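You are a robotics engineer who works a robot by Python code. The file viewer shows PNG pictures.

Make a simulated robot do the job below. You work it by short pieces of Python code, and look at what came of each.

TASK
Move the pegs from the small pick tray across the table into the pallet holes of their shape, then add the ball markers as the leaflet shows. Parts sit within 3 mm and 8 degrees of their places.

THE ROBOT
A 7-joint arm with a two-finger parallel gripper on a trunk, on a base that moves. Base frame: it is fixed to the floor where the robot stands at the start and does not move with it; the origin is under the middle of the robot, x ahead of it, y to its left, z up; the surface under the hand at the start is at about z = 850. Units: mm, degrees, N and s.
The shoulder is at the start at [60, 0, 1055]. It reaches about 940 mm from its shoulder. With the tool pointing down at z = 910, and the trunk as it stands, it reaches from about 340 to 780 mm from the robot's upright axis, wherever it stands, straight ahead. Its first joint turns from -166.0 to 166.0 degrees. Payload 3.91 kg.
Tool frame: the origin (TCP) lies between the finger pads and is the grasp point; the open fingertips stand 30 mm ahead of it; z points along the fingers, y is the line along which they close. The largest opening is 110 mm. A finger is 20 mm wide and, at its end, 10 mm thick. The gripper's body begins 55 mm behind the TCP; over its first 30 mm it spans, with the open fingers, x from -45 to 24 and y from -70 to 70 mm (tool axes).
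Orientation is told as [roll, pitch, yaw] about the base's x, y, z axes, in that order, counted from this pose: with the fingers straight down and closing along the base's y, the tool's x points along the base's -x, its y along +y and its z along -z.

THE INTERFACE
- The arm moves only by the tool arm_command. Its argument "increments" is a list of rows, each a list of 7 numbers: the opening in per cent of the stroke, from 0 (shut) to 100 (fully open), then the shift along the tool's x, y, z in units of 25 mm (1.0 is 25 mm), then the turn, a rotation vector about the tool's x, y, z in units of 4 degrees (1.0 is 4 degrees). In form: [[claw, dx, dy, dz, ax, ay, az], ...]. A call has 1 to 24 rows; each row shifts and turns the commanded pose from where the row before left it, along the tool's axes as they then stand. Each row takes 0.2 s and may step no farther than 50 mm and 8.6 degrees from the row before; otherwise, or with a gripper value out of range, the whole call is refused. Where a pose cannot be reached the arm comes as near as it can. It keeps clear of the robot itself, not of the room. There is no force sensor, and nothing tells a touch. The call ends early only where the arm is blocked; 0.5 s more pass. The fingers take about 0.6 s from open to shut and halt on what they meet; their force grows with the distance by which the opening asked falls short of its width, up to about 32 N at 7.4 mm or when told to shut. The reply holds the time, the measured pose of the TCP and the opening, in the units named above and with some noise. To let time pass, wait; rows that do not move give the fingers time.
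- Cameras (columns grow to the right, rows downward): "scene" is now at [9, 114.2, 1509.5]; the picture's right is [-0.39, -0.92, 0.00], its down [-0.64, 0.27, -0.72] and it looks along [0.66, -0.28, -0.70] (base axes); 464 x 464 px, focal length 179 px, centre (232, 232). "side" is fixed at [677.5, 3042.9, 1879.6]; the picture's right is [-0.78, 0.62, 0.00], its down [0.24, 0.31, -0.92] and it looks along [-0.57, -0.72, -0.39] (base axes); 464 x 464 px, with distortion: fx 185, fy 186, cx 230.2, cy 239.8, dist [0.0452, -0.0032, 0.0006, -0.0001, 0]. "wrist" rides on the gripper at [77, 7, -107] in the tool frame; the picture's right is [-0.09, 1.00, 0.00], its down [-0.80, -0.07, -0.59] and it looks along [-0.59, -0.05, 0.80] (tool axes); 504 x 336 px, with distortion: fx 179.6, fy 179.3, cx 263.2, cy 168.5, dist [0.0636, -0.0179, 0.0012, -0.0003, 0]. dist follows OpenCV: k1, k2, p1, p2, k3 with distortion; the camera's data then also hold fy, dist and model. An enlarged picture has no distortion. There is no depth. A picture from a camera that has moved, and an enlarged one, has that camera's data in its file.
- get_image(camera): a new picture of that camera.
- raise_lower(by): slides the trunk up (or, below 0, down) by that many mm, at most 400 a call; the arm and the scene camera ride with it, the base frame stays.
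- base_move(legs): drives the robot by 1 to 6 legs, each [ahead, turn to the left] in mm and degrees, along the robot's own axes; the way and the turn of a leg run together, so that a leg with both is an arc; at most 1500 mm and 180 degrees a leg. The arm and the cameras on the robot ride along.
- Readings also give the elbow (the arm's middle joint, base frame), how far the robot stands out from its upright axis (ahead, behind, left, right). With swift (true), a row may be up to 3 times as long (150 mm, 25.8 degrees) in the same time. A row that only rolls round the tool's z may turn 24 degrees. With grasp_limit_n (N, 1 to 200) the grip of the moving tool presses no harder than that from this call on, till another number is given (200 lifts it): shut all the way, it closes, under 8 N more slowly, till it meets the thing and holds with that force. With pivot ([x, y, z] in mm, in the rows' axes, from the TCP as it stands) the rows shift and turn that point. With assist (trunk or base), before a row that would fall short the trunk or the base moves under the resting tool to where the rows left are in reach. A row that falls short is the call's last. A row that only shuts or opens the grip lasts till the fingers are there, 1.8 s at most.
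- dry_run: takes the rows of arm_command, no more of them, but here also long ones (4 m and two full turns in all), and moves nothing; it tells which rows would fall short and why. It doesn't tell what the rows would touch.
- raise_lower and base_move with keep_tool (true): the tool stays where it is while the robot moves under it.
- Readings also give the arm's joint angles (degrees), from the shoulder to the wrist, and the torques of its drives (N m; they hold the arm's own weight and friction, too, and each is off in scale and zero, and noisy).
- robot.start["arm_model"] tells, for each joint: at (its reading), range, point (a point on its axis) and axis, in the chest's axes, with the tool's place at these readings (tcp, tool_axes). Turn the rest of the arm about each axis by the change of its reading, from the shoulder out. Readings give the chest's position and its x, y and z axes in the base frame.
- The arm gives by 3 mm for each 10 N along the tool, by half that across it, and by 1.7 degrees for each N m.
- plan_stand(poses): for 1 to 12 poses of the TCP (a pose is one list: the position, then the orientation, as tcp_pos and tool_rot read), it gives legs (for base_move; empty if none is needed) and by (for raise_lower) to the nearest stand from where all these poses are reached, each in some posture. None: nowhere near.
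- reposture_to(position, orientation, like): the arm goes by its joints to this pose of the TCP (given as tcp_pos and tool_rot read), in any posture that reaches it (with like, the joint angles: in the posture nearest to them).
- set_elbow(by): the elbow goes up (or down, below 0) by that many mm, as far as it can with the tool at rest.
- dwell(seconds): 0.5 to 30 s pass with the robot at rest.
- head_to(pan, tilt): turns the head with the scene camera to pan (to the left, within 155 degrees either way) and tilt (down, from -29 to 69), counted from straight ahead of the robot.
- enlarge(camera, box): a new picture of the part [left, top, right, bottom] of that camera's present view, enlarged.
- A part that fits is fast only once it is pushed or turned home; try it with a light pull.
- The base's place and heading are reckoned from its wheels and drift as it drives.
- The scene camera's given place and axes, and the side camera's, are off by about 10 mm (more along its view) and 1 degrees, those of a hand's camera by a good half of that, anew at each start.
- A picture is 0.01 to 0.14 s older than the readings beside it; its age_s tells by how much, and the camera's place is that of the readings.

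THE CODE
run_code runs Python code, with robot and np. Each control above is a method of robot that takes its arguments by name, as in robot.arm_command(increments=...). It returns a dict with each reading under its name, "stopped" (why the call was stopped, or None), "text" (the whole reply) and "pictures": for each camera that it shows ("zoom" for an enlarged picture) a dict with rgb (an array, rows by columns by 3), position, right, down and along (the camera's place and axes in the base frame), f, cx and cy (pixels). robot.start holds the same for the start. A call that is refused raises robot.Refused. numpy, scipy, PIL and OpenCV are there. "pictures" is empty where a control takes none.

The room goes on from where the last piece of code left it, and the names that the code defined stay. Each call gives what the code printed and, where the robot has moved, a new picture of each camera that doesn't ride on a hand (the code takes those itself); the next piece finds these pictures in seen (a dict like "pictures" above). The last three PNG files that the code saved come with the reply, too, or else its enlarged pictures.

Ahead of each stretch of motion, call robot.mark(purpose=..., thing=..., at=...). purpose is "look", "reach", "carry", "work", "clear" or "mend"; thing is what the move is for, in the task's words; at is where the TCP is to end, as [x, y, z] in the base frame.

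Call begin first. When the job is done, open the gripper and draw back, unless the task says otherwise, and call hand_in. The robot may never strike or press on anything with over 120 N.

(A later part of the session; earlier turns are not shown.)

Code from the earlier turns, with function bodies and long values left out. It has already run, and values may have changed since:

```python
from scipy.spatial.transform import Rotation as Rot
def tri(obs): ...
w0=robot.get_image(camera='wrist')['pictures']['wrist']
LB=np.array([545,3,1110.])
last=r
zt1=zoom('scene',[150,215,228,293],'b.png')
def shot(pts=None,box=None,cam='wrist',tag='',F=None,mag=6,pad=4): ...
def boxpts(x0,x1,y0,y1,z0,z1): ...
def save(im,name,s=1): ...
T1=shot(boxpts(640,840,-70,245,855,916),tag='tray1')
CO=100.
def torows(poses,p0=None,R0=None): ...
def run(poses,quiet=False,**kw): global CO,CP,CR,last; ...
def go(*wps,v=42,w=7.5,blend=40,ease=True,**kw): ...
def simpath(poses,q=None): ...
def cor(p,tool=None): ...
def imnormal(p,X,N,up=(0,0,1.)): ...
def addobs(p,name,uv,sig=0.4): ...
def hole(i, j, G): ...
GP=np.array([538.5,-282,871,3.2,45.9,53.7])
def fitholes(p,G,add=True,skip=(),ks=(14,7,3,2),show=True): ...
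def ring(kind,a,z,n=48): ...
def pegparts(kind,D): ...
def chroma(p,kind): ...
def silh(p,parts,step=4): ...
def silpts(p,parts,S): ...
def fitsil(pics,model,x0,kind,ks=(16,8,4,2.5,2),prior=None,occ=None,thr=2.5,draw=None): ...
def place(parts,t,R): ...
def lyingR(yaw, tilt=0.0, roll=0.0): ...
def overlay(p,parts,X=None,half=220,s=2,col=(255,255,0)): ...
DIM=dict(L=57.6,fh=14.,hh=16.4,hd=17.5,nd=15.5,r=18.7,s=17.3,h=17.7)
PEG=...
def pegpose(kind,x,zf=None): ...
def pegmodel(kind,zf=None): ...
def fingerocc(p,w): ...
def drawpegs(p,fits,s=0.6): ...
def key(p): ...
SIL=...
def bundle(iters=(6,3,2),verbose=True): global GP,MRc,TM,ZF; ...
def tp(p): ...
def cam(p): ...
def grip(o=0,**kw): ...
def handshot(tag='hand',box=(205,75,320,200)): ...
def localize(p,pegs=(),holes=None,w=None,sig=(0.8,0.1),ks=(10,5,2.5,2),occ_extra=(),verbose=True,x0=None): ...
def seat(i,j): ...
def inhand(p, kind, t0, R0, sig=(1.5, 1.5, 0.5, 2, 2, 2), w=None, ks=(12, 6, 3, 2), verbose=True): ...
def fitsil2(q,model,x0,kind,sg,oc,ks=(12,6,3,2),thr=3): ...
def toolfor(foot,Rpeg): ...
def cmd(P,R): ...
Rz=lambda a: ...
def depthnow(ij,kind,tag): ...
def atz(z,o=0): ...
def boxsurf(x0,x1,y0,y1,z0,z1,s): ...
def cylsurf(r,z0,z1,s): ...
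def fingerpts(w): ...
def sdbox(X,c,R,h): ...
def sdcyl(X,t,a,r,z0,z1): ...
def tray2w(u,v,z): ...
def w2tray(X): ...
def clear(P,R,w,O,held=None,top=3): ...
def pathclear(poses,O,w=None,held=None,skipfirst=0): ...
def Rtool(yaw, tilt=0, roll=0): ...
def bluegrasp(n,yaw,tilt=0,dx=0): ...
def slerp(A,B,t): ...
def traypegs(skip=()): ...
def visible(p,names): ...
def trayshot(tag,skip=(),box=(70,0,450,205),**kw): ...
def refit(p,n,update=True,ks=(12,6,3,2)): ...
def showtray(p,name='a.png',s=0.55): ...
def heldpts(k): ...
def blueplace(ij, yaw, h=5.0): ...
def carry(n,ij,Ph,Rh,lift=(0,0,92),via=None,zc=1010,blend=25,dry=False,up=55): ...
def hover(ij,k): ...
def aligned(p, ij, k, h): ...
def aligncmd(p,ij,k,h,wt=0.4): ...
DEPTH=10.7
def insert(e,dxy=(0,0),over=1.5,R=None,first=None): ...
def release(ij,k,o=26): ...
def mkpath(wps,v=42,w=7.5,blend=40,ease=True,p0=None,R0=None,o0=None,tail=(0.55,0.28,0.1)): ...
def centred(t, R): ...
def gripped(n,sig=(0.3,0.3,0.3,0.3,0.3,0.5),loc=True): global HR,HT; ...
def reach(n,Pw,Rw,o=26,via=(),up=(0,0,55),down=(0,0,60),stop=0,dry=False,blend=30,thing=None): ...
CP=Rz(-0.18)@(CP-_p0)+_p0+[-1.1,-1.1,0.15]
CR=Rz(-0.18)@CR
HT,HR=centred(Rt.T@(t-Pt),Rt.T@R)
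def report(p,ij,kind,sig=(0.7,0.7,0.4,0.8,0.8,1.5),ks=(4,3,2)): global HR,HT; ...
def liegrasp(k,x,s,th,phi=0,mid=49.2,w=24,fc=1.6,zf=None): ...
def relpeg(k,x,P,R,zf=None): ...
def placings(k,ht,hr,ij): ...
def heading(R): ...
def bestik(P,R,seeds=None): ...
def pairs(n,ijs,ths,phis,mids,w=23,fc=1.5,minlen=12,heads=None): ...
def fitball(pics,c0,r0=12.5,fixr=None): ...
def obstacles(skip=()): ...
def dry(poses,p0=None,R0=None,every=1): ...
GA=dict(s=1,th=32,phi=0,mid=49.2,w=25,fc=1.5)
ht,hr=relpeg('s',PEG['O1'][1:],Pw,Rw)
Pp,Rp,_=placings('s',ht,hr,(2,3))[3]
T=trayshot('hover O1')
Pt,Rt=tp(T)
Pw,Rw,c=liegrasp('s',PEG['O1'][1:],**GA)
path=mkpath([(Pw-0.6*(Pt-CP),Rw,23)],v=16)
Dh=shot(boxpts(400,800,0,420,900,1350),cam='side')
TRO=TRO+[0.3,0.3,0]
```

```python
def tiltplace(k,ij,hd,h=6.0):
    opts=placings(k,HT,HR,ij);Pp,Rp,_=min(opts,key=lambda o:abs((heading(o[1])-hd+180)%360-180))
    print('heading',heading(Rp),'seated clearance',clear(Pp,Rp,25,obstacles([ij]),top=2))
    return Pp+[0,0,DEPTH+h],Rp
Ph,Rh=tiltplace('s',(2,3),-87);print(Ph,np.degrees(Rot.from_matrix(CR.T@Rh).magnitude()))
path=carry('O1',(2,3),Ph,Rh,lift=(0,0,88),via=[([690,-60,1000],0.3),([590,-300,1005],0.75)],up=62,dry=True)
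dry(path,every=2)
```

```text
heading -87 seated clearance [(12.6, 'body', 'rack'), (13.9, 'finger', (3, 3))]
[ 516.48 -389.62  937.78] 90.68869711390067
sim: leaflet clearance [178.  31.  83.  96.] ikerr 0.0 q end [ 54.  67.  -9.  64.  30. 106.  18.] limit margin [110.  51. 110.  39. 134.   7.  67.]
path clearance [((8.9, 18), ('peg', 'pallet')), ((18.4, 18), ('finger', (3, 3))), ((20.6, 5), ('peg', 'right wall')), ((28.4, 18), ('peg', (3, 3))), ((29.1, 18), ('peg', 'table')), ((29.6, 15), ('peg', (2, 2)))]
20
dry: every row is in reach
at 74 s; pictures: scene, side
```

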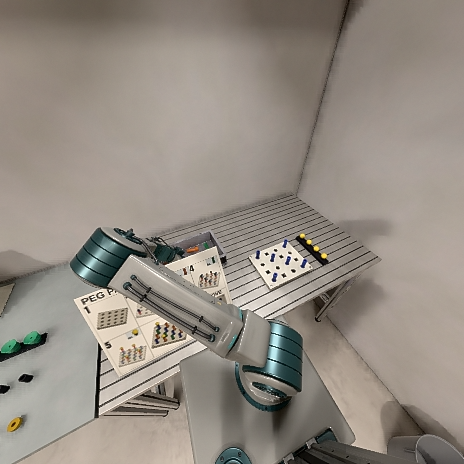

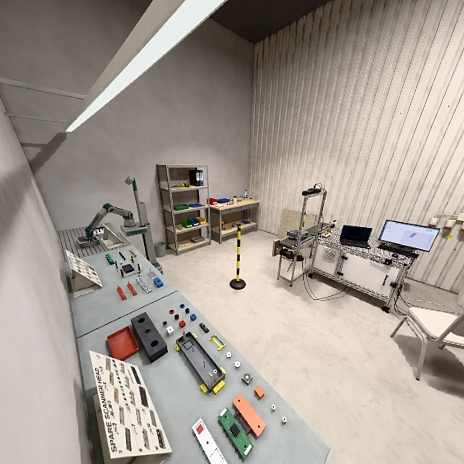

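```python
carry('O1',(2,3),Ph,Rh,lift=(0,0,88),via=[([690,-60,1000],0.3),([590,-300,1005],0.75)],up=62)
p,e,Rp,yw=hover((2,3),'s')
save(p,'c.png',0.55)
```

```text
sim: leaflet clearance [178.  31.  83.  96.] ikerr 0.0 q end [ 54.  67.  -9.  64.  30. 106.  18.] limit margin [110.  51. 110.  39. 134.   7.  67.]
path clearance [((8.9, 18), ('peg', 'pallet')), ((18.4, 18), ('finger', (3, 3))), ((20.6, 5), ('peg', 'right wall')), ((28.4, 18), ('peg', (3, 3))), ((29.1, 18), ('peg', 'table')), ((29.6, 15), ('peg', (2, 2)))]
20
t 78.7 tcp [516.1, -390.1, 937.2] err [-0.38 -0.48 -0.58] [-0.08  0.01  0.09] w 17.2 q [ 54.  66. -10.  64.  30. 105.  18.] chest 1124.6 stop None
localize [ 0.54 -0.85  0.75  0.02 -0.12  0.02] n 379 inl 0.95 med 0.21 | tool-cmd [ 0.09  0.34 -0.06] [-0.08  0.07 -0.01]
inhand d [-0.28  0.05 -0.32 -0.74 -0.42  0.72] 0.93 0.48 foot [-39.81   0.26  51.47] axis [ 84.92  -0.66 -52.8 ]
foot - hole [-0.55  0.14  5.6 ] lean deg [0.78 0.55] yaw 0.71
at 79 s; pictures: scene, side, b.png, c.png
```

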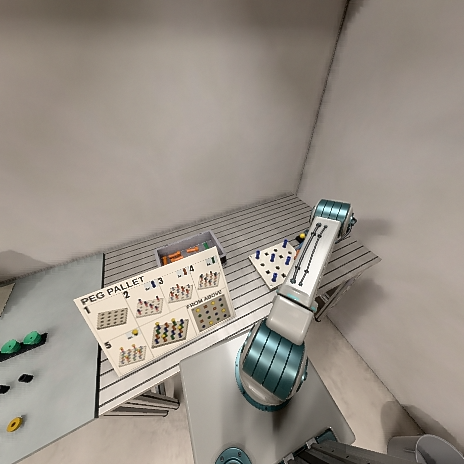

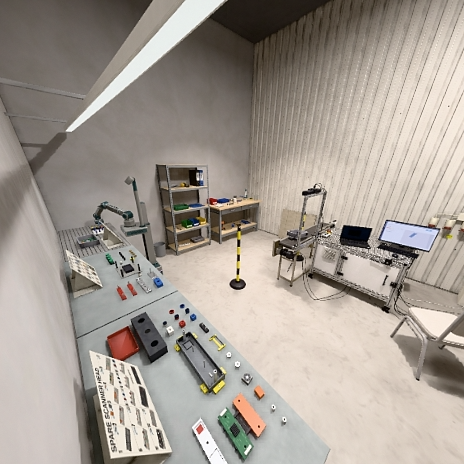

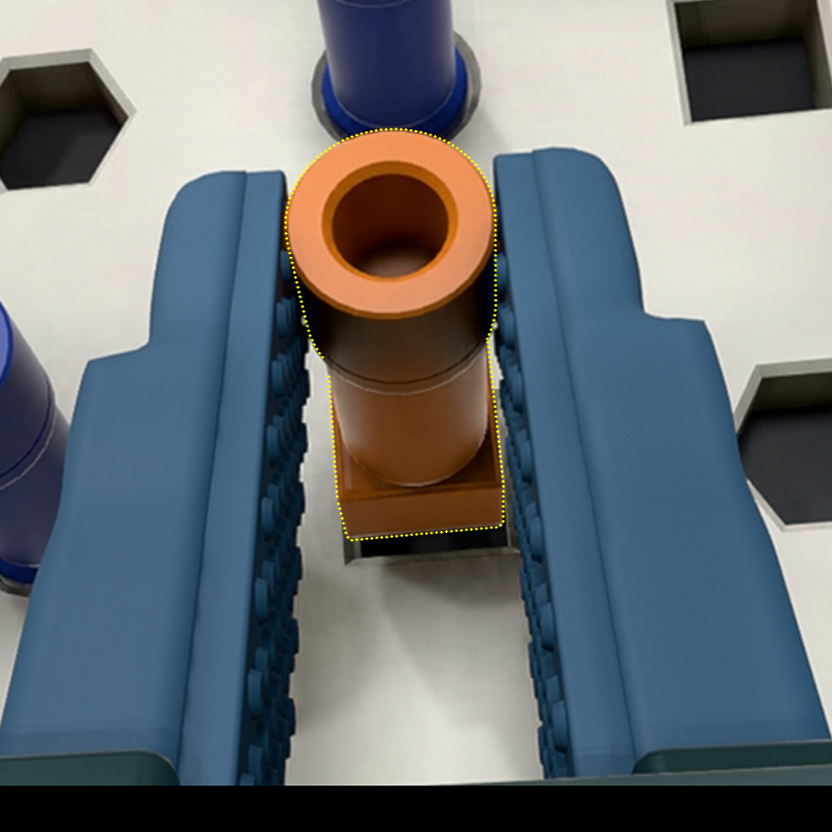

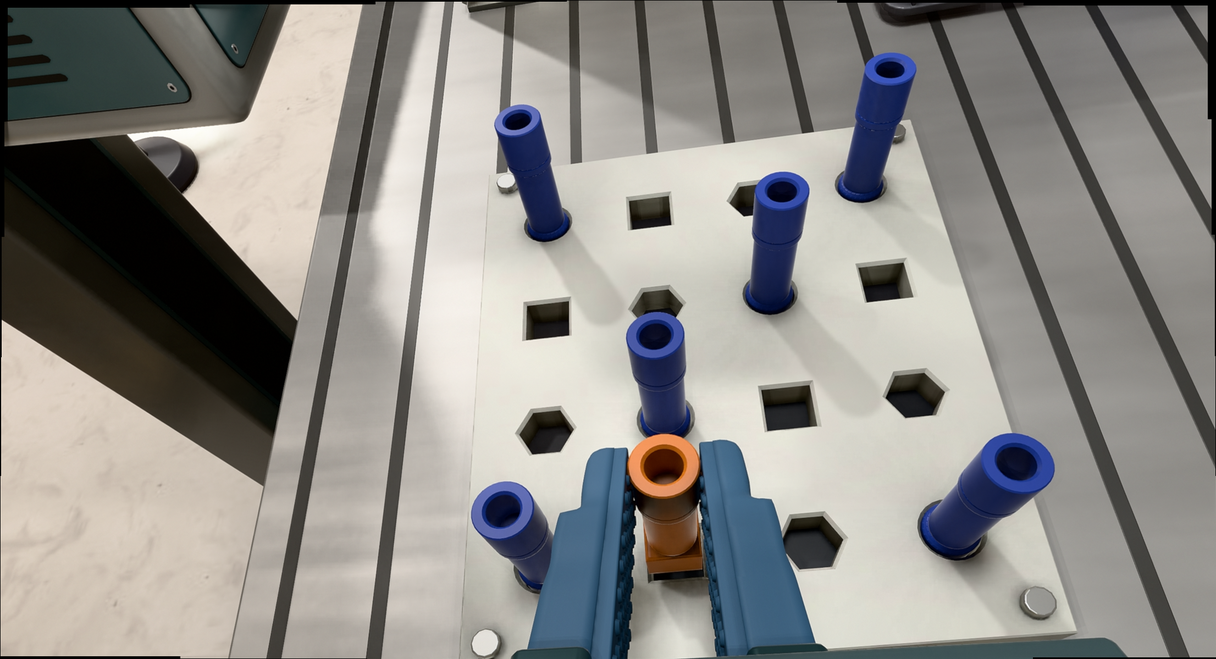

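```python
def insert2(p,ij,k,wt=0.6,over=1.5,h=2.5):
    Pa,Ra=aligncmd(p,ij,k,h,wt);D=h+DEPTH+over
    run([(Pa,Ra,0)]+[(Pa-[0,0,D*t],Ra,0) for t in (0.15,0.4,0.7,1)])
def seated(ij,k):
    p,e=depthnow(ij,k,'in');q=cam(p);Pt,Rt=tp(p)
    t,R=seat(*ij);Rp=Rt@HR;per={'r':360,'s':90,'h':60}[k]
    save(overlay(q,place(pegparts(k,DIM),t,R),X=hole(*ij,GP)+[0,0,20],half=260,s=1.6),'b.png');return p,e
insert2(p,(2,3),'s')
p,e=seated((2,3),'s')
```

```text
t 80.2 tcp [516.6, -389.9, 921.4] err [0.65 0.32 1.63] [ 0.19 -0.09  0.36] w 17.2 q [ 55.  69.  -9.  63.  31. 105.  17.] chest 1124.7 stop None
localize [ 0.3   0.65 -0.65 -0.01 -0.05 -0.02] n 365 inl 0.93 med 0.18 | tool-cmd [ 0.29 -0.22  1.14] [ 0.21 -0.07  0.2 ]
in foot - hole (if not slipped) [  0.3   -0.12 -10.91] [0.47, -21.07, -0.56, -6.23, 0.1, 0.01, 0.04]
at 80 s; pictures: scene, side, b.png
```

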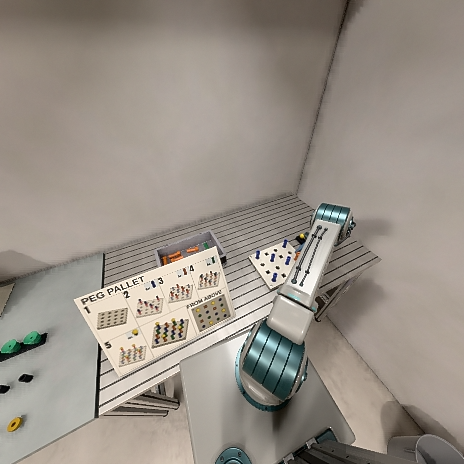

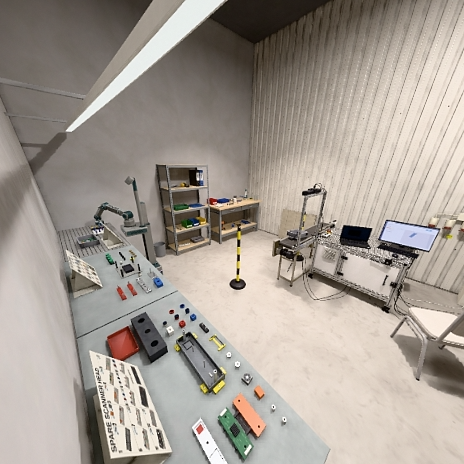

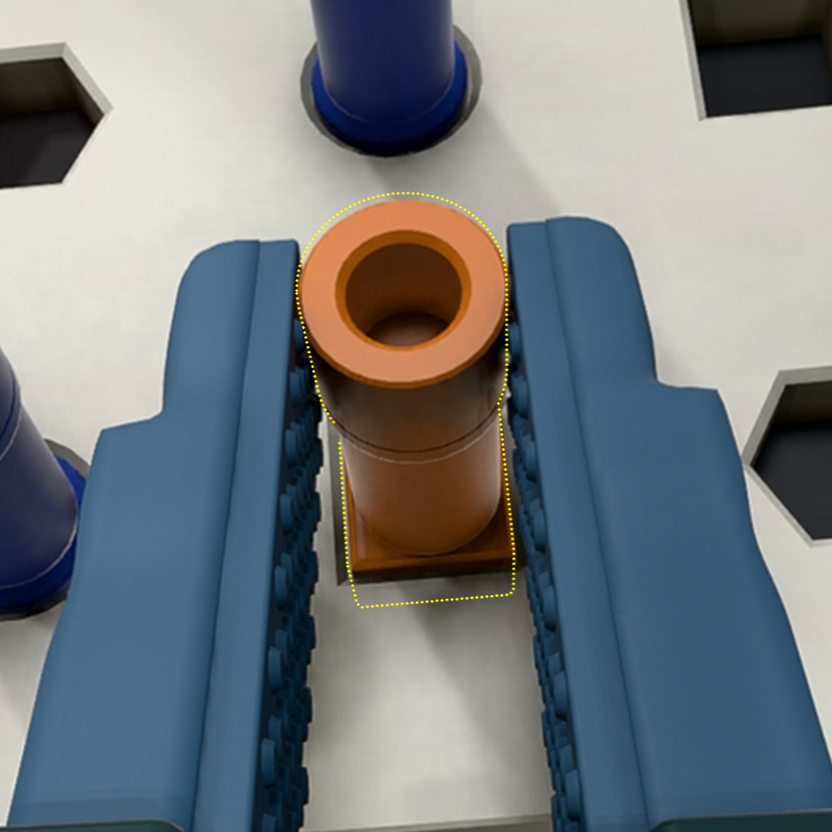

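```python
release((2,3),'s',23)
def neckroom(k,ht,hr):
    # how far the peg may shift along its axis before a pad meets the foot or the head
    g=np.array([[x,s*7.75,z] for x in np.linspace(-10,10,41) for z in np.linspace(-10,30,81) for s in(-1,1)]);L=(g-ht)@hr
    rad=np.hypot(L[:,0],L[:,1]);inh=rad<8.9;inf=(np.abs(L[:,:2]).max(1)<8.9) if k=='s' else rad<10.2
    return round(L[inf,2].min()-13.5,1),round(40.8-L[inh,2].max(),1)
for th,phi,mid in [(25,-6,29),(25,-6,30),(23,-6,29.5),(22,-6,29.5),(25,-5,29.5),(23,-5,29.5)]:
    Pw,Rw,c=liegrasp('s',PEG['O2'][1:],1,th,phi,mid,21,1.5);ht,hr=relpeg('s',PEG['O2'][1:],Pw,Rw);Pp,Rp,_=placings('s',ht,hr,(1,2))[3]
    print(th,phi,mid,c,neckroom('s',ht,hr),clear(Pw,Rw,21,obstacles(['O2','floor','table']),top=2),clear(Pp,Rp,21,obstacles(),top=2))
```

```text
t 80.9 tcp [515.9, -389.8, 917.7] err [-0.05  0.42 -2.07] [-0.21  0.11 -0.3 ] w 25.0 q [ 55.  69. -10.  63.  31. 104.  18.] chest 1124.5 stop None
25 -6 29 (np.float64(1.1), np.float64(13.7)) (np.float64(1.8), np.float64(3.0)) [(3.0, 'finger', 'far wall'), (12.3, 'body', 'far wall')] [(3.3, 'finger', 'pallet'), (4.9, 'finger', (2, 3))]
25 -6 30 (np.float64(1.1), np.float64(13.7)) (np.float64(2.8), np.float64(2.0)) [(2.9, 'finger', 'far wall'), (12.2, 'body', 'far wall')] [(4.3, 'finger', 'pallet'), (4.9, 'finger', (2, 3))]
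23 -6 29.5 (np.float64(1.5), np.float64(14.6)) (np.float64(2.7), np.float64(2.3)) [(3.0, 'finger', 'far wall'), (14.0, 'body', 'far wall')] [(4.2, 'finger', 'pallet'), (4.5, 'finger', (2, 3))]
22 -6 29.5 (np.float64(1.6), np.float64(15.1)) (np.float64(2.9), np.float64(2.1)) [(3.0, 'finger', 'far wall'), (14.8, 'body', 'far wall')] [(4.4, 'finger', 'pallet'), (4.5, 'finger', (2, 3))]
25 -5 29.5 (np.float64(1.5), np.float64(14.6)) (np.float64(2.6), np.float64(2.0)) [(2.4, 'finger', 'far wall'), (11.4, 'body', 'far wall')] [(4.1, 'finger', 'pallet'), (6.0, 'finger', (2, 3))]
23 -5 29.5 (np.float64(1.8), np.float64(15.6)) (np.float64(3.0), np.float64(1.8)) [(2.6, 'finger', 'far wall'), (13.1, 'body', 'far wall')] [(4.5, 'finger', 'pallet'), (5.7, 'finger', (2, 3))]
at 81 s; pictures: scene, side
```

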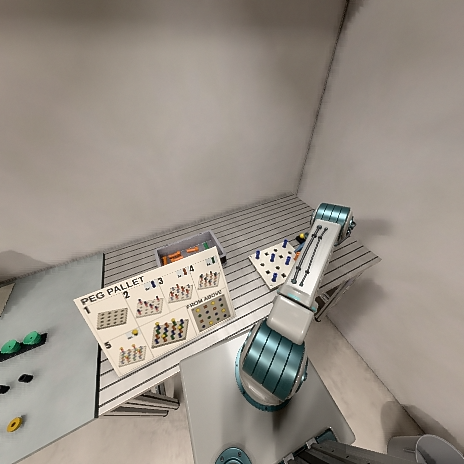

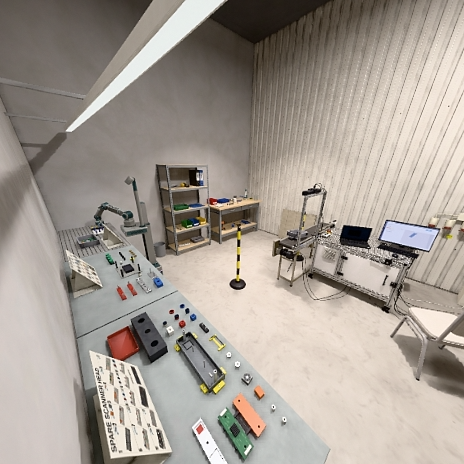

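```python
GA=dict(s=1,th=25,phi=-5.5,mid=29.7,w=21,fc=1.5)
Pw,Rw,c=liegrasp('s',PEG['O2'][1:],**GA)
kw=dict(o=19.3,via=[([590,-300,1000],0.25),([735,-60,1000],0.8)],up=(0,0,50),down=(-10,0,95),stop=22)
path=reach('O2',Pw,Rw,dry=True,**kw);dry(path,every=2)
robot.mark(purpose='reach',thing='orange peg',at=list(map(float,Pw)))
run(path)
T=trayshot('hover O2');refit(T,'O2');showtray(T)
```

```text
sim: leaflet clearance [131.  72. 132. 145.] ikerr 0.0 q end [-39.  58. -34.  82.   5.  50. 111.] limit margin [109.  52. 111.  45. 132.   9.  61.]
path clearance [((3.7, 0), ('finger', (2, 3))), ((4.9, 18), ('finger', 'far wall')), ((11.8, 18), ('finger', 'O2')), ((14.3, 0), ('finger', (3, 3))), ((19.4, 0), ('body', 'rack')), ((23.4, 18), ('finger', 'floor'))]
19
dry: every row is in reach
t 85.1 tcp [769.3, 93.1, 915.9] err [-0.64  0.79 -0.06] [0.05 0.51 0.05] w 22.0 q [-39.  59. -34.  82.   5.  50. 111.] chest 1124.5 stop None
seen ['O2', 'O3', 'G1', 'G2', 'G3', 'G4']
localize [ 0.23 -1.61 -0.06  0.04 -0.07 -0.13] n 618 inl 0.61 med 0.78 | tool-cmd [-0.2  -0.96 -0.51] [0.06 0.34 0.01]
refit O2 [-0.04 -0.16 -0.19] 0.61 0.84
at 85 s; pictures: scene, side, a.png
```

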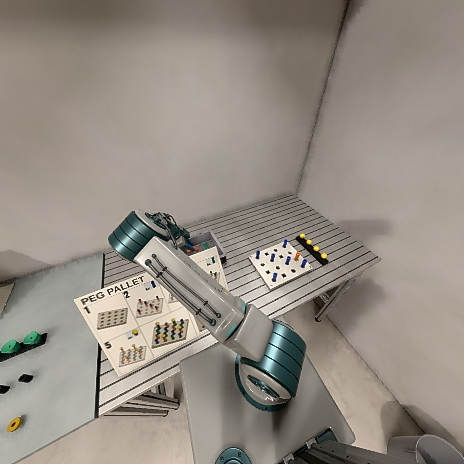

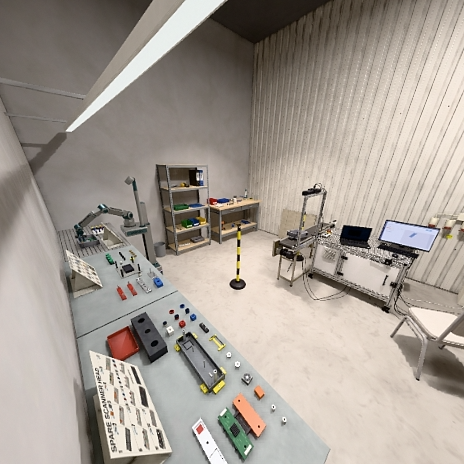

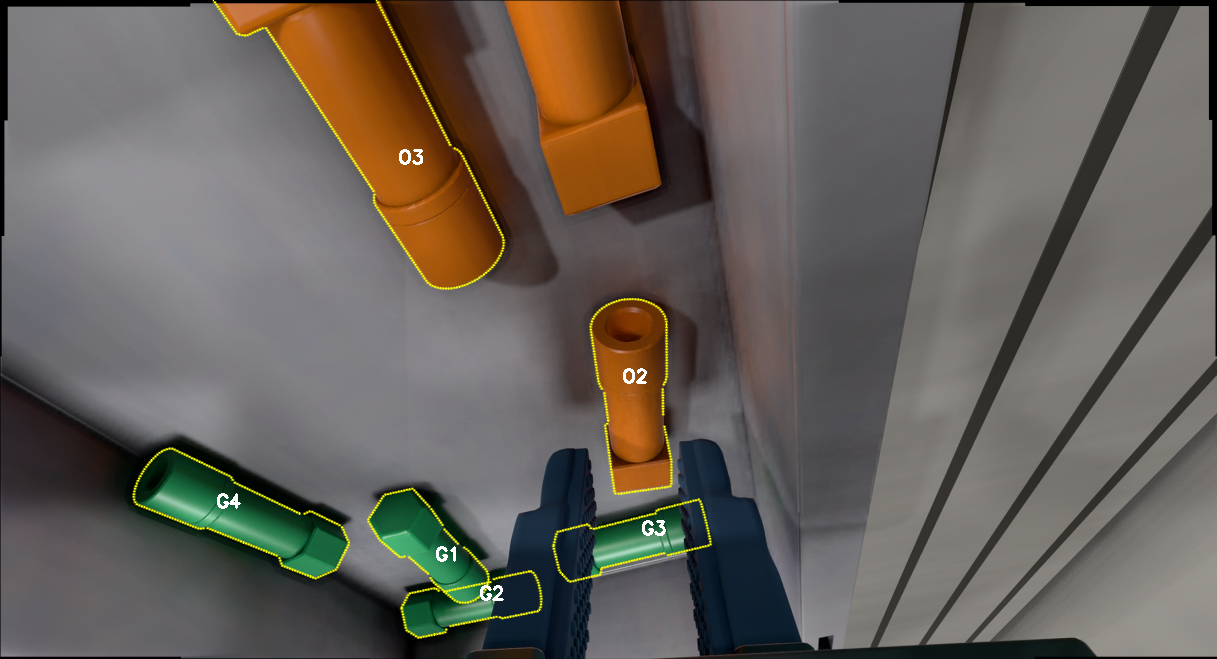

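```python
Pt,Rt=tp(T);Pw,Rw,c=liegrasp('s',PEG['O2'][1:],**GA)
go((Pw-0.6*(Pt-CP)+[0,0,0.3],Rw,CO),v=13);grip(0)
def centred(t,R,l=48.5):
    hc=t+R[:,2]*l;a=R[:,2].copy();a[1]=0.008*a[2];a/=np.linalg.norm(a);ax=np.cross(R[:,2],a)
    R=Rot.from_rotvec(ax).as_matrix()@R;hc[1]=-0.1;return hc-R[:,2]*l,R
G_=gripped('O2',sig=(0.6,0.6,0.6,1,1,1.5));print(neckroom('s',HT,HR))
Ph,Rh=tiltplace('s',(1,2),-87)
kw=dict(lift=(-8,0,88),via=[([735,-60,1000],0.3),([610,-260,1000],0.75)],up=62)
path=carry('O2',(1,2),Ph,Rh,dry=True,**kw);dry(path,every=2)
```

```text
t 86.2 tcp [771.6, 92.8, 893.6] err [-0.85  0.07 -1.09] [-0.1   0.17 -0.09] w 22.0 q [-38.  61. -34.  81.   6.  49. 112.] chest 1124.6 stop None
t 86.7 tcp [771.7, 93.0, 893.5] err [-0.75  0.27 -1.19] [-0.1   0.17 -0.09] w 14.2 q [-38.  61. -34.  81.   6.  49. 112.] chest 1124.5 stop None
seen ['O3', 'G1', 'G2', 'G3', 'G4']
localize [ 0.83  0.15 -0.11  0.19 -0.07 -0.07] n 417 inl 0.76 med 0.61 | tool-cmd [-0.25 -0.43 -0.79] [ 0.03  0.13 -0.17]
prior foot [-23.53   0.34  39.46] head [20.42  0.19 18.97]
inhand d [-0.49 -0.08 -0.47  0.44 -0.47  1.57] 0.76 0.43 foot [-23.9    0.36  39.77] axis [ 90.93  -1.19 -41.6 ]
(np.float64(3.1), np.float64(1.4))
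heading -93 seated clearance [(2.3, 'finger', (2, 3)), (4.4, 'finger', 'pallet')]
sim: leaflet clearance [130.  71. 136. 153.] ikerr 0.0 q end [ 53.  68.  -5.  69.  38. 103.  23.] limit margin [111.  50. 111.  47. 126.  11.  61.]
path clearance [((8.3, 17), ('finger', (2, 3))), ((8.8, 17), ('peg', 'pallet')), ((16.3, 17), ('finger', (2, 2))), ((18.0, 17), ('body', (2, 3))), ((19.6, 17), ('finger', (0, 3))), ((23.7, 2), ('finger', 'far wall'))]
19
dry: every row is in reach
at 87 s; pictures: scene, side, a.png
```

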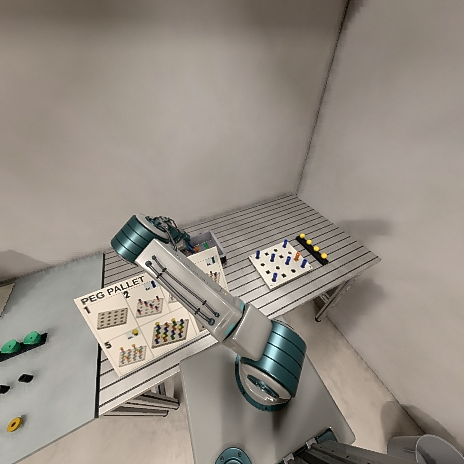

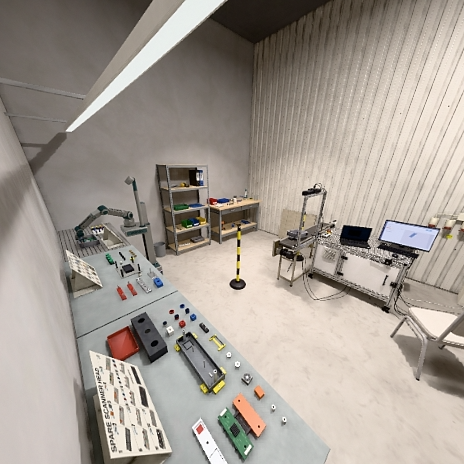

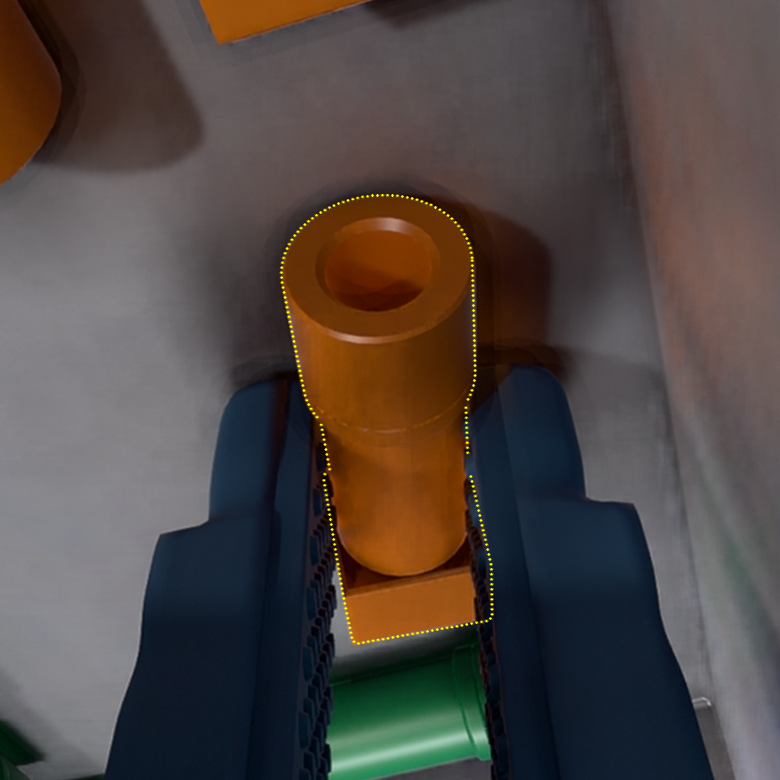

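```python
carry('O2',(1,2),Ph,Rh,**kw)
p,e,Rp,yw=hover((1,2),'s')
Pw_,Rw_=aligned(p,(1,2),'s',-DEPTH);print(clear(Pw_,Rw_,15,obstacles()),clear(Pw_,Rw_,22,obstacles()))
```

```text
sim: leaflet clearance [130.  71. 136. 153.] ikerr 0.0 q end [ 53.  68.  -5.  69.  38. 103.  23.] limit margin [111.  50. 111.  47. 126.  11.  61.]
path clearance [((8.3, 17), ('finger', (2, 3))), ((8.8, 17), ('peg', 'pallet')), ((16.3, 17), ('finger', (2, 2))), ((18.0, 17), ('body', (2, 3))), ((19.6, 17), ('finger', (0, 3))), ((23.7, 2), ('finger', 'far wall'))]
19
t 90.9 tcp [555.4, -337.1, 914.9] err [-0.8  -0.15 -0.33] [0.11 0.18 0.06] w 14.2 q [ 53.  68.  -6.  69.  38. 103.  23.] chest 1124.6 stop None
localize [ 0.08  0.25  0.6   0.09 -0.   -0.08] n 289 inl 0.96 med 0.19 | tool-cmd [-1.   -0.1  -0.54] [ 0.09  0.23 -0.09]
inhand d [ 0.25  0.12  0.26 -0.33 -0.01  1.25] 0.9 0.32 foot [-23.78   0.23  39.41] axis [ 90.97  -0.62 -41.52]
foot - hole [-1.26 -0.32  5.75] lean deg [ 0.56 -0.06] yaw 1.16
[(4.3, 'finger', 'pallet'), (5.1, 'finger', (2, 3)), (8.3, 'body', (2, 3))] [(1.9, 'finger', (2, 3)), (4.3, 'finger', 'pallet'), (8.3, 'body', (2, 3))]
at 91 s; pictures: scene, side, b.png
```

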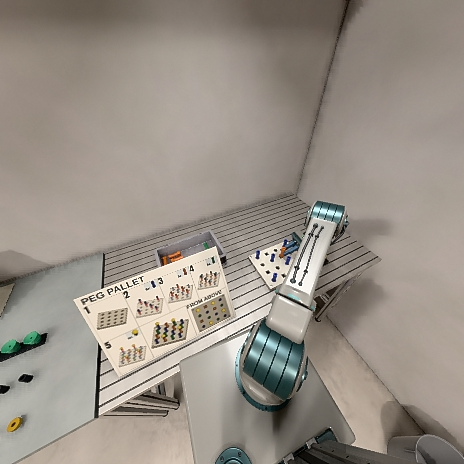

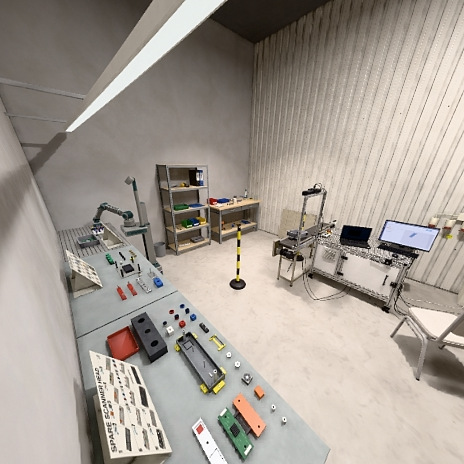

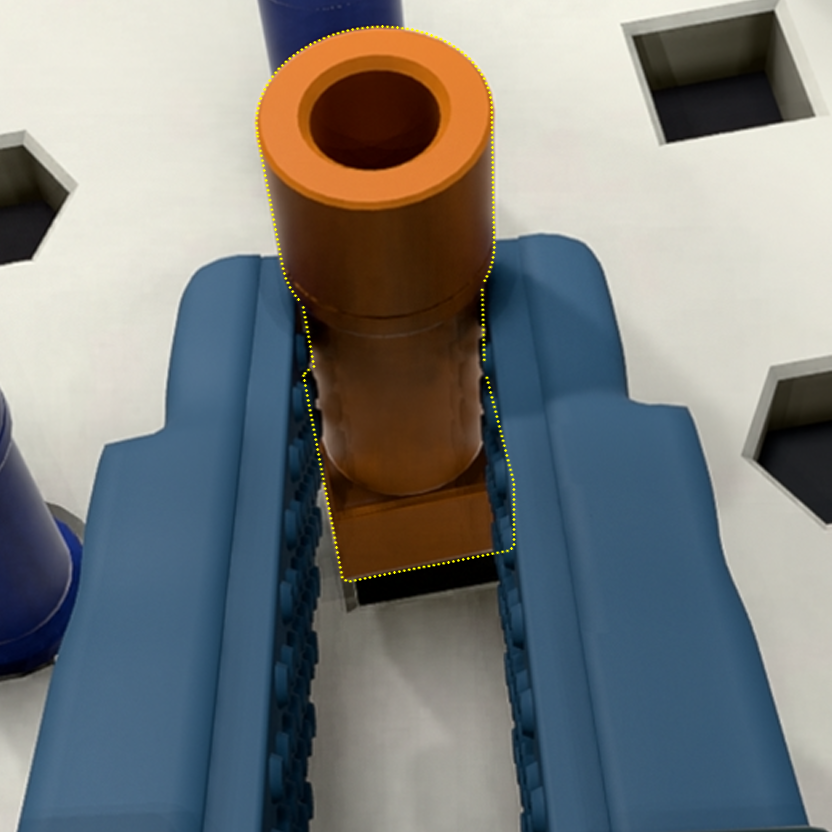

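```python
insert2(p,(1,2),'s',over=1.0)
p,e=seated((1,2),'s')
assert e[2]<-10
release((1,2),'s',18.3)
for th,phi,mid in [(30,0,50),(30,2,50),(32,2,50),(28,0,50)]:
    Pw,Rw,c=liegrasp('s',PEG['O3'][1:],1,th,phi,mid,22,1.5);ht,hr=relpeg('s',PEG['O3'][1:],Pw,Rw);Pp,Rp,_=placings('s',ht,hr,(0,1))[0]
    print(th,phi,mid,c,clear(Pw,Rw,22,obstacles(['O3','floor','table']),top=3),clear(Pp,Rp,24,obstacles(),top=1),heading(Rp))
```

```text
t 92.2 tcp [555.0, -335.7, 897.3] err [-1.16  0.9  -0.27] [ 0.11  0.12 -0.05] w 14.2 q [ 53.  70.  -5.  69.  39. 101.  22.] chest 1124.6 stop None
localize [ 0.8   0.35 -0.77  0.04  0.   -0.05] n 281 inl 0.95 med 0.14 | tool-cmd [-0.64  0.16  0.64] [ 0.11  0.08 -0.11]
in foot - hole (if not slipped) [  0.07   0.24 -10.72] [0.69, -21.93, 0.18, -6.12, 0.25, 0.47, 0.05]
t 92.8 tcp [555.5, -336.5, 896.4] err [-0.66  0.1  -1.17] [ 0.11  0.12 -0.05] w 20.2 q [ 53.  70.  -5.  69.  39. 101.  22.] chest 1124.5 stop None
30 0 50 (np.float64(2.7), np.float64(17.0)) [(2.2, 'finger', 'O4'), (3.3, 'body', 'far wall'), (22.3, 'finger', 'far wall')] [(21.7, 'finger', (0, 0))] 3
30 2 50 (np.float64(1.9), np.float64(15.3)) [(2.0, 'finger', 'O4'), (5.8, 'body', 'far wall'), (23.9, 'body', 'right wall')] [(21.1, 'finger', (0, 0))] 5
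32 2 50 (np.float64(1.6), np.float64(14.8)) [(2.1, 'finger', 'O4'), (3.8, 'body', 'far wall'), (19.6, 'body', 'right wall')] [(21.0, 'finger', (0, 0))] 5
28 0 50 (np.float64(3.0), np.float64(17.8)) [(2.2, 'finger', 'O4'), (5.1, 'body', 'far wall'), (22.3, 'finger', 'far wall')] [(21.8, 'finger', (0, 0))] 3
at 93 s; pictures: scene, side, b.png
```

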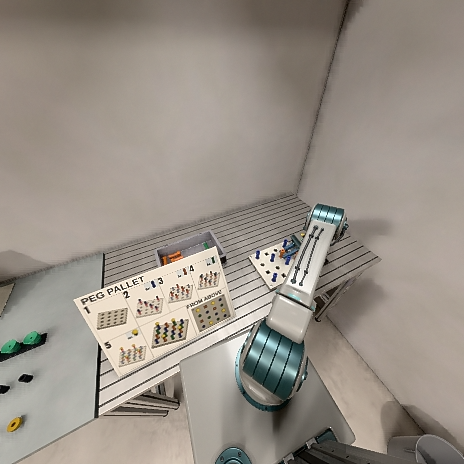

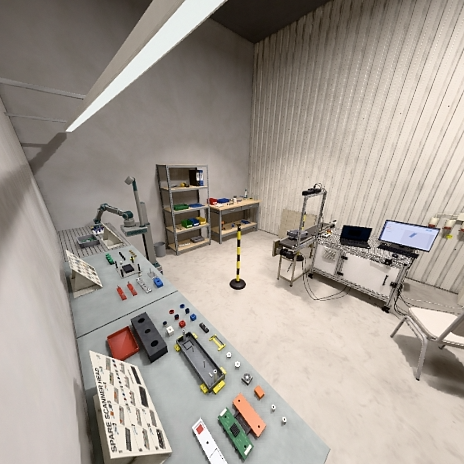

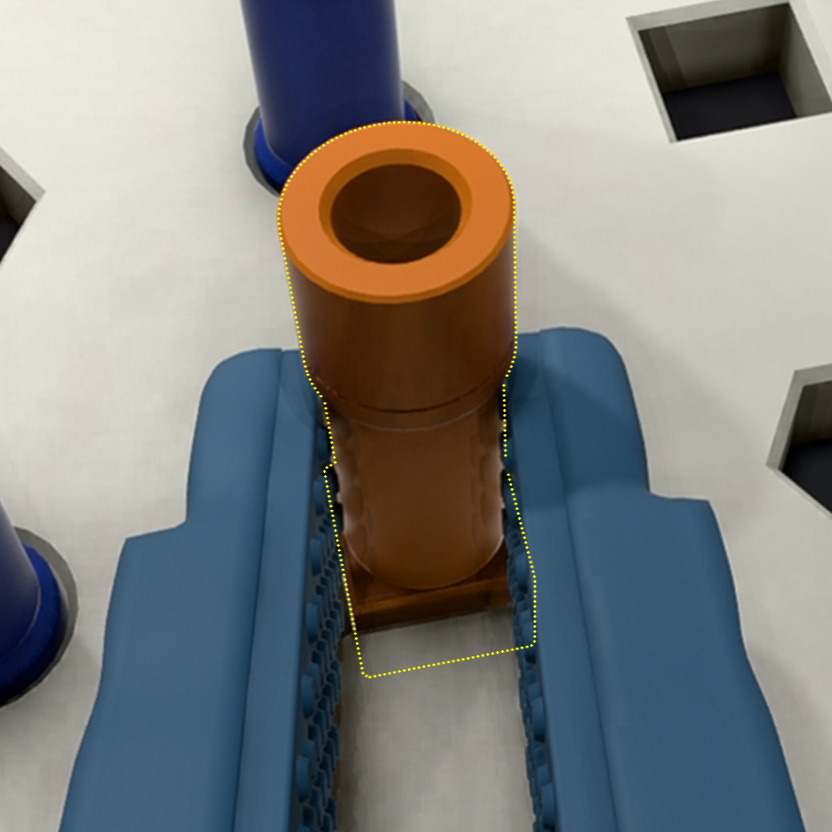

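```python
GA=dict(s=1,th=30,phi=1,mid=50,w=22,fc=1.5)
Pw,Rw,c=liegrasp('s',PEG['O3'][1:],**GA)
Rm=Rtool(0,0,-40)
back=-CR[:,2]*22+[0,0,4]
wps=[(CP+back,None,CO),(CP+back+[0,-4,55],slerp(CR,Rm,0.06),CO),([690,-130,1010],Rm,24),(Pw+[-5,-25,105],slerp(Rm,Rw,0.88),20),(Pw+[0,0,60],Rw,20),(Pw+[0,0,22],Rw,20)]
path=mkpath(wps,v=45,w=8.45,blend=25);print(len(path));simpath(path);pathclear(path,obstacles());dry(path,every=2)
print(np.round([np.linalg.norm(r[4:])*4 for r in torows(path)],1))
```

```text
28
sim: leaflet clearance [147.  80. 134. 144.] ikerr 0.0 q end [ 20.  56.  35.  91.   3.  40. -96.] limit margin [110.  48. 111.  53. 126.   9.  76.]
path clearance [((1.2, 0), ('finger', (1, 2))), ((4.5, 0), ('finger', (2, 3))), ((7.3, 27), ('finger', 'O4')), ((7.6, 0), ('body', 'rack')), ((9.5, 27), ('finger', 'O3')), ((10.1, 0), ('finger', 'pallet'))]
dry: every row is in reach
[0.2 4.2 6.9 8.2 8.2 8.2 8.2 8.2 8.2 8.2 8.2 8.2 8.1 8.  8.2 8.2 8.2 8.2 8.2 8.2 8.2 8.2 8.2 8.2 7.6 1.  0.  0. ]
at 93 s; pictures: scene, side
```

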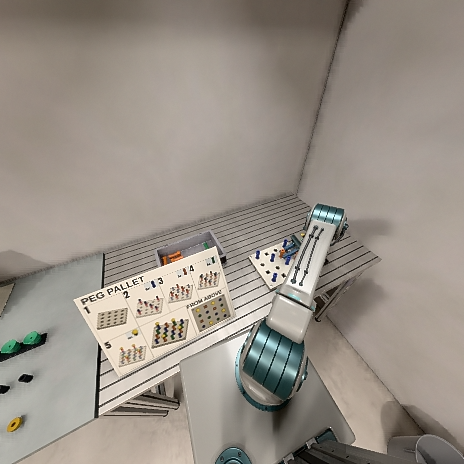

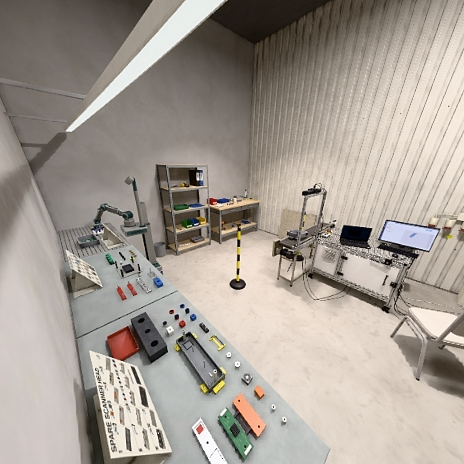

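```python
hb=-CR[:,2]*[1,1,0];hb/=np.linalg.norm(hb)
R1=slerp(CR,Rm,0.1)
p1=[(CP+hb*8+[0,0,1.5],CR,CO),(CP+hb*18+[0,0,9],CR,CO),(CP+hb*22+[0,0,35],slerp(CR,R1,0.35),CO),(CP+hb*22+[0,0,65],slerp(CR,R1,0.85),CO)]
pathclear(p1,obstacles())
wps=[([690,-130,1010],Rm,24),(Pw+[-5,-25,105],slerp(Rm,Rw,0.85),20),(Pw+[0,0,45],Rw,20),(Pw+[0,0,22],Rw,20)]
p2=mkpath(wps,v=45,w=8.55,blend=25,p0=p1[-1][0],R0=p1[-1][1],tail=(0.5,0.15));print(len(p2));simpath(p1+p2);pathclear(p1+p2,obstacles(),skipfirst=4)
assert len(p2)<=24
robot.mark(purpose='clear',thing='orange peg',at=list(map(float,p1[-1][0])));run(p1)
robot.mark(purpose='reach',thing='orange peg',at=list(map(float,Pw)));run(p2)
T=trayshot('hover O3');refit(T,'O3');refit(T,'O4');showtray(T)
```

```text
path clearance [((1.7, 0), ('finger', (1, 2))), ((3.6, 1), ('body', 'rack')), ((4.4, 0), ('finger', (2, 3))), ((4.5, 0), ('finger', 'pallet')), ((10.7, 0), ('body', 'pallet')), ((11.8, 0), ('body', (2, 3)))]
24
sim: leaflet clearance [147.  80. 134. 142.] ikerr 0.0 q end [ 20.  56.  35.  91.   3.  40. -96.] limit margin [110.  47. 111.  53. 125.   8.  76.]
path clearance [((7.3, 27), ('finger', 'O4')), ((9.5, 27), ('finger', 'O3')), ((22.4, 5), ('finger', (1, 2))), ((23.5, 27), ('finger', 'floor')), ((24.5, 26), ('finger', 'far wall')), ((26.5, 27), ('body', 'far wall'))]
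t 94.1 tcp [552.2, -358.2, 959.8] err [-2.21  0.33 -2.77] [0.14 0.14 0.1 ] w 20.2 q [ 54.  65.  -4.  67.  36. 106.  18.] chest 1124.2 stop None
t 99.2 tcp [746.6, 132.9, 914.7] err [-0.63 -1.37  0.51] [ 0.01 -0.04  0.06] w 21.9 q [ 20.  56.  36.  91.   1.  40. -95.] chest 1124.3 stop None
seen ['O3', 'O4', 'O5', 'G5']
localize [ 0.66 -2.22  0.45 -0.05  0.08  0.07] n 258 inl 0.71 med 0.61 | tool-cmd [-0.9  -1.72  0.07] [-0.09  0.12  0.25]
refit O3 [ 0.07 -0.01 -0.11] 0.58 0.59
refit O4 [-0.05  0.09 -0.28] 0.48 0.96
at 99 s; pictures: scene, side, a.png
```

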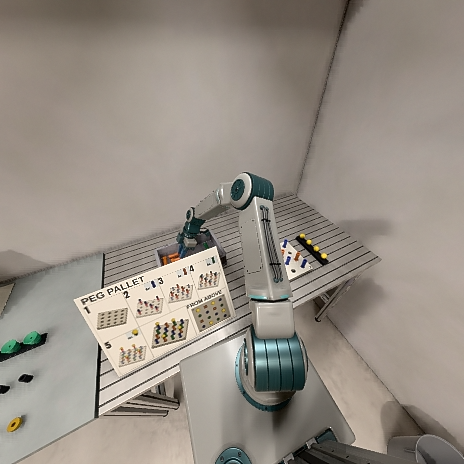

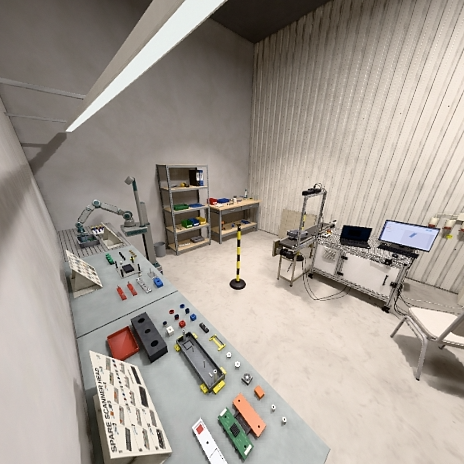

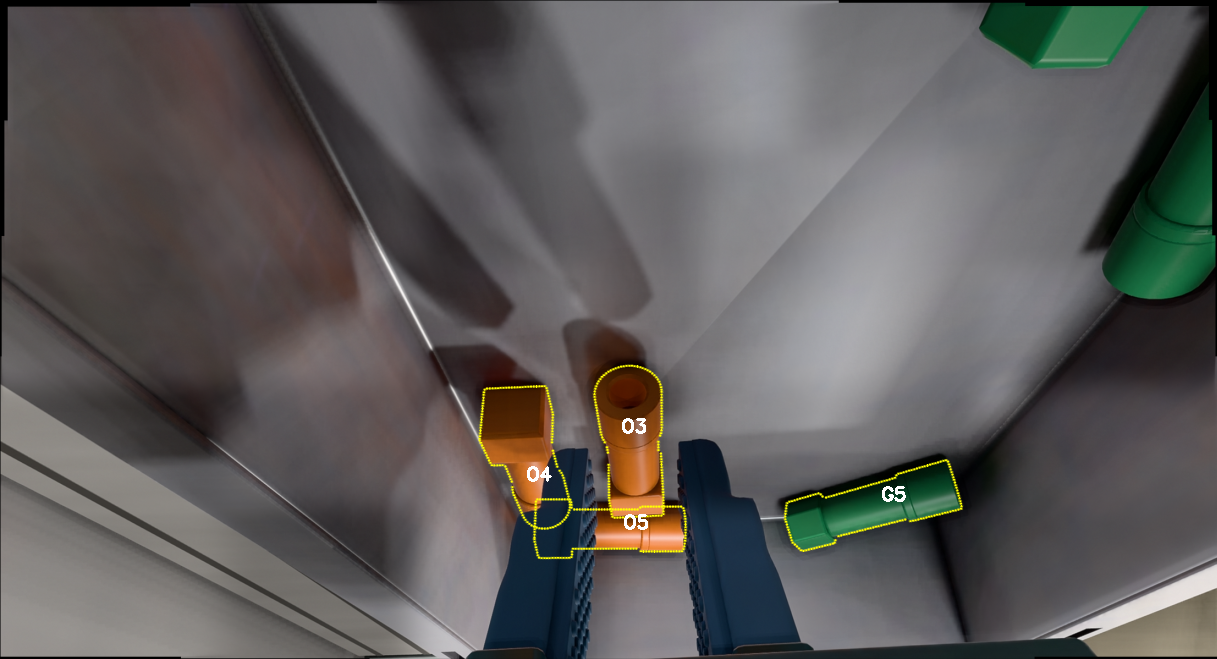

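```python
Pt,Rt=tp(T);Pw,Rw,c=liegrasp('s',PEG['O3'][1:],**GA)
go((Pw-0.6*(Pt-CP)+[0,0,0.3],Rw,CO),v=13)
assert last['tcp_pos'][2]-CP[2]<2
grip(0)
G_=gripped('O3',sig=(0.6,0.6,0.6,1,1,2.5))
Ph,Rh=tiltplace('s',(0,1),3);print(np.degrees(Rot.from_matrix(CR.T@Rh).magnitude()))
kw=dict(lift=(0,0,88),via=[([730,-40,1005],0.45),([650,-220,1003],0.9)],up=55)
path=carry('O3',(0,1),Ph,Rh,dry=True,**kw);dry(path,every=2)
```

```text
t 100.4 tcp [747.7, 136.7, 891.5] err [-0.04  1.42 -0.95] [ 0.01 -0.04  0.07] w 21.9 q [ 20.  59.  35.  90.   1.  38. -95.] chest 1124.3 stop None
t 101.0 tcp [747.8, 137.0, 891.6] err [ 0.06  1.72 -0.85] [ 0.01 -0.04  0.07] w 17.3 q [ 20.  59.  35.  90.   1.  38. -95.] chest 1124.3 stop None
seen ['O4', 'O5', 'G5']
localize [ 0.28 -0.86  0.16 -0.02 -0.02  0.06] n 150 inl 0.87 med 0.33 | tool-cmd [ 0.57 -1.11 -0.18] [-0.21  0.09  0.15]
prior foot [-40.61   0.9   50.96] head [ 1.47  1.03 26.86]
inhand d [-0.11  0.06 -0.56  0.87  0.89  2.38] 0.53 0.5 foot [-40.65   0.88  51.98] axis [ 85.97  -1.9  -51.04]
heading 3 seated clearance [(21.8, 'finger', (0, 0)), (25.2, 'finger', 'pallet')]
122.78250594558479
sim: leaflet clearance [ 96.  79. 156. 169.] ikerr 0.0 q end [ 16.  68. -12.  63. -14. 104. -24.] limit margin [143.  50. 110.  56. 149.   9.  77.]
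path clearance [((8.8, 21), ('peg', 'pallet')), ((14.5, 11), ('peg', 'right wall')), ((25.5, 18), ('peg', (0, 0))), ((26.9, 21), ('finger', (0, 0))), ((28.4, 21), ('peg', (1, 1))), ((29.0, 21), ('peg', 'table'))]
23
dry: every row is in reach
at 101 s; pictures: scene, side, a.png
```

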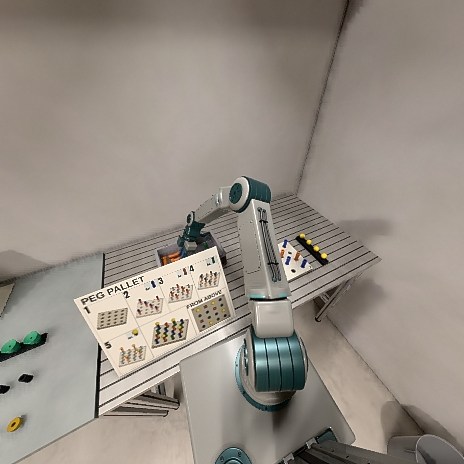

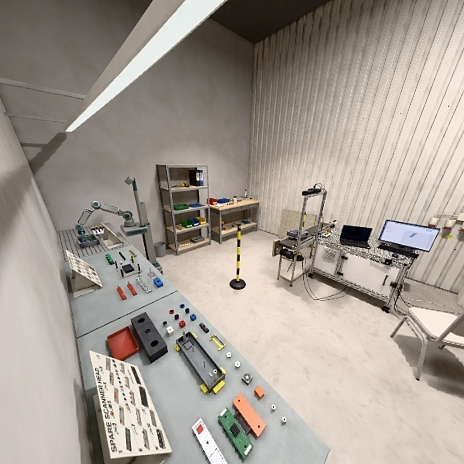

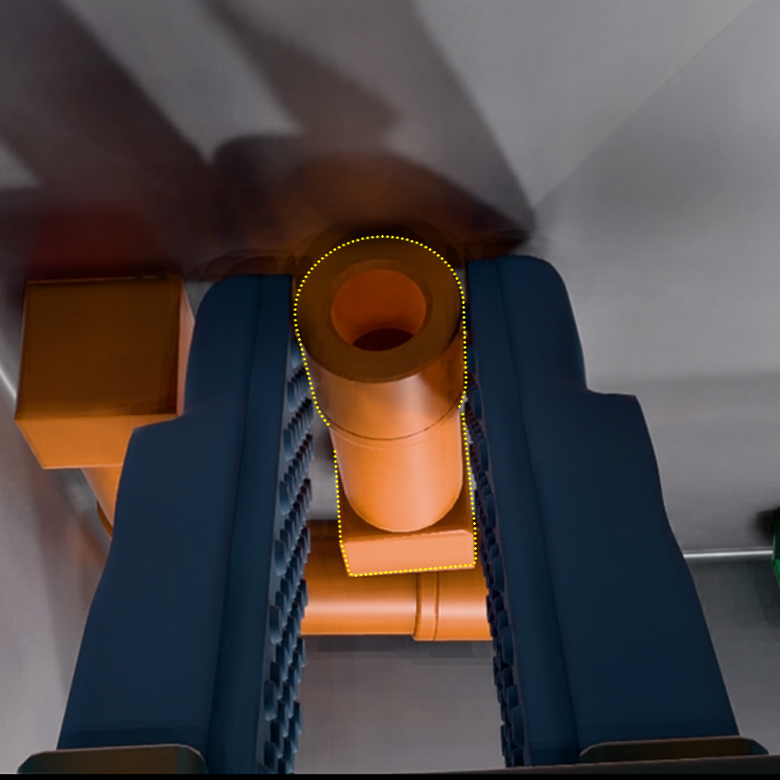

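```python
kw=dict(lift=(0,0,90),via=[([730,-40,1012],0.45),([650,-220,1005],0.9)],up=55)
carry('O3',(0,1),Ph,Rh,**kw)
def hover(ij,k,ks=(8,4,2),sig=(0.7,0.7,0.7,1.2,1.5,3)):
    p=shot(box=[60,0,440,205],tag='hover %s'%(ij,));out=report(p,ij,k,sig=sig,ks=ks)
    q=cam(p);Pt,Rt=tp(p);im=overlay(q,place(pegparts(k,DIM),Pt+Rt@HT,Rt@HR),X=hole(*ij,GP)+[0,0,30],half=230,s=1.9);save(im,'b.png');return (p,)+out
p,e,Rp,yw=hover((0,1),'s')
```

```text
sim: leaflet clearance [ 96.  79. 155. 168.] ikerr 0.0 q end [ 16.  68. -11.  63. -14. 104. -24.] limit margin [143.  50. 110.  56. 149.   9.  77.]
path clearance [((8.8, 21), ('peg', 'pallet')), ((20.7, 11), ('peg', 'right wall')), ((26.4, 18), ('peg', (0, 0))), ((26.9, 21), ('finger', (0, 0))), ((28.4, 21), ('peg', (1, 1))), ((29.0, 21), ('peg', 'table'))]
23
t 105.9 tcp [624.1, -254.6, 938.8] err [-0.01 -1.52  0.36] [-0.03  0.01  0.  ] w 17.3 q [ 16.  68. -11.  63. -15. 104. -24.] chest 1124.3 stop None
localize [ 0.72  0.22 -0.75  0.04  0.02 -0.06] n 273 inl 0.97 med 0.17 | tool-cmd [ 0.11 -0.83  0.34] [-0.07 -0.02  0.03]
inhand d [-0.19  0.04  0.1   0.07 -0.31 -0.97] 0.84 0.26 foot [-40.6    0.98  51.87] axis [ 86.24  -2.04 -50.58]
foot - hole [ 0.2  -0.82  6.44] lean deg [-0.33 -0.02] yaw -0.95
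at 106 s; pictures: scene, side, b.png
```

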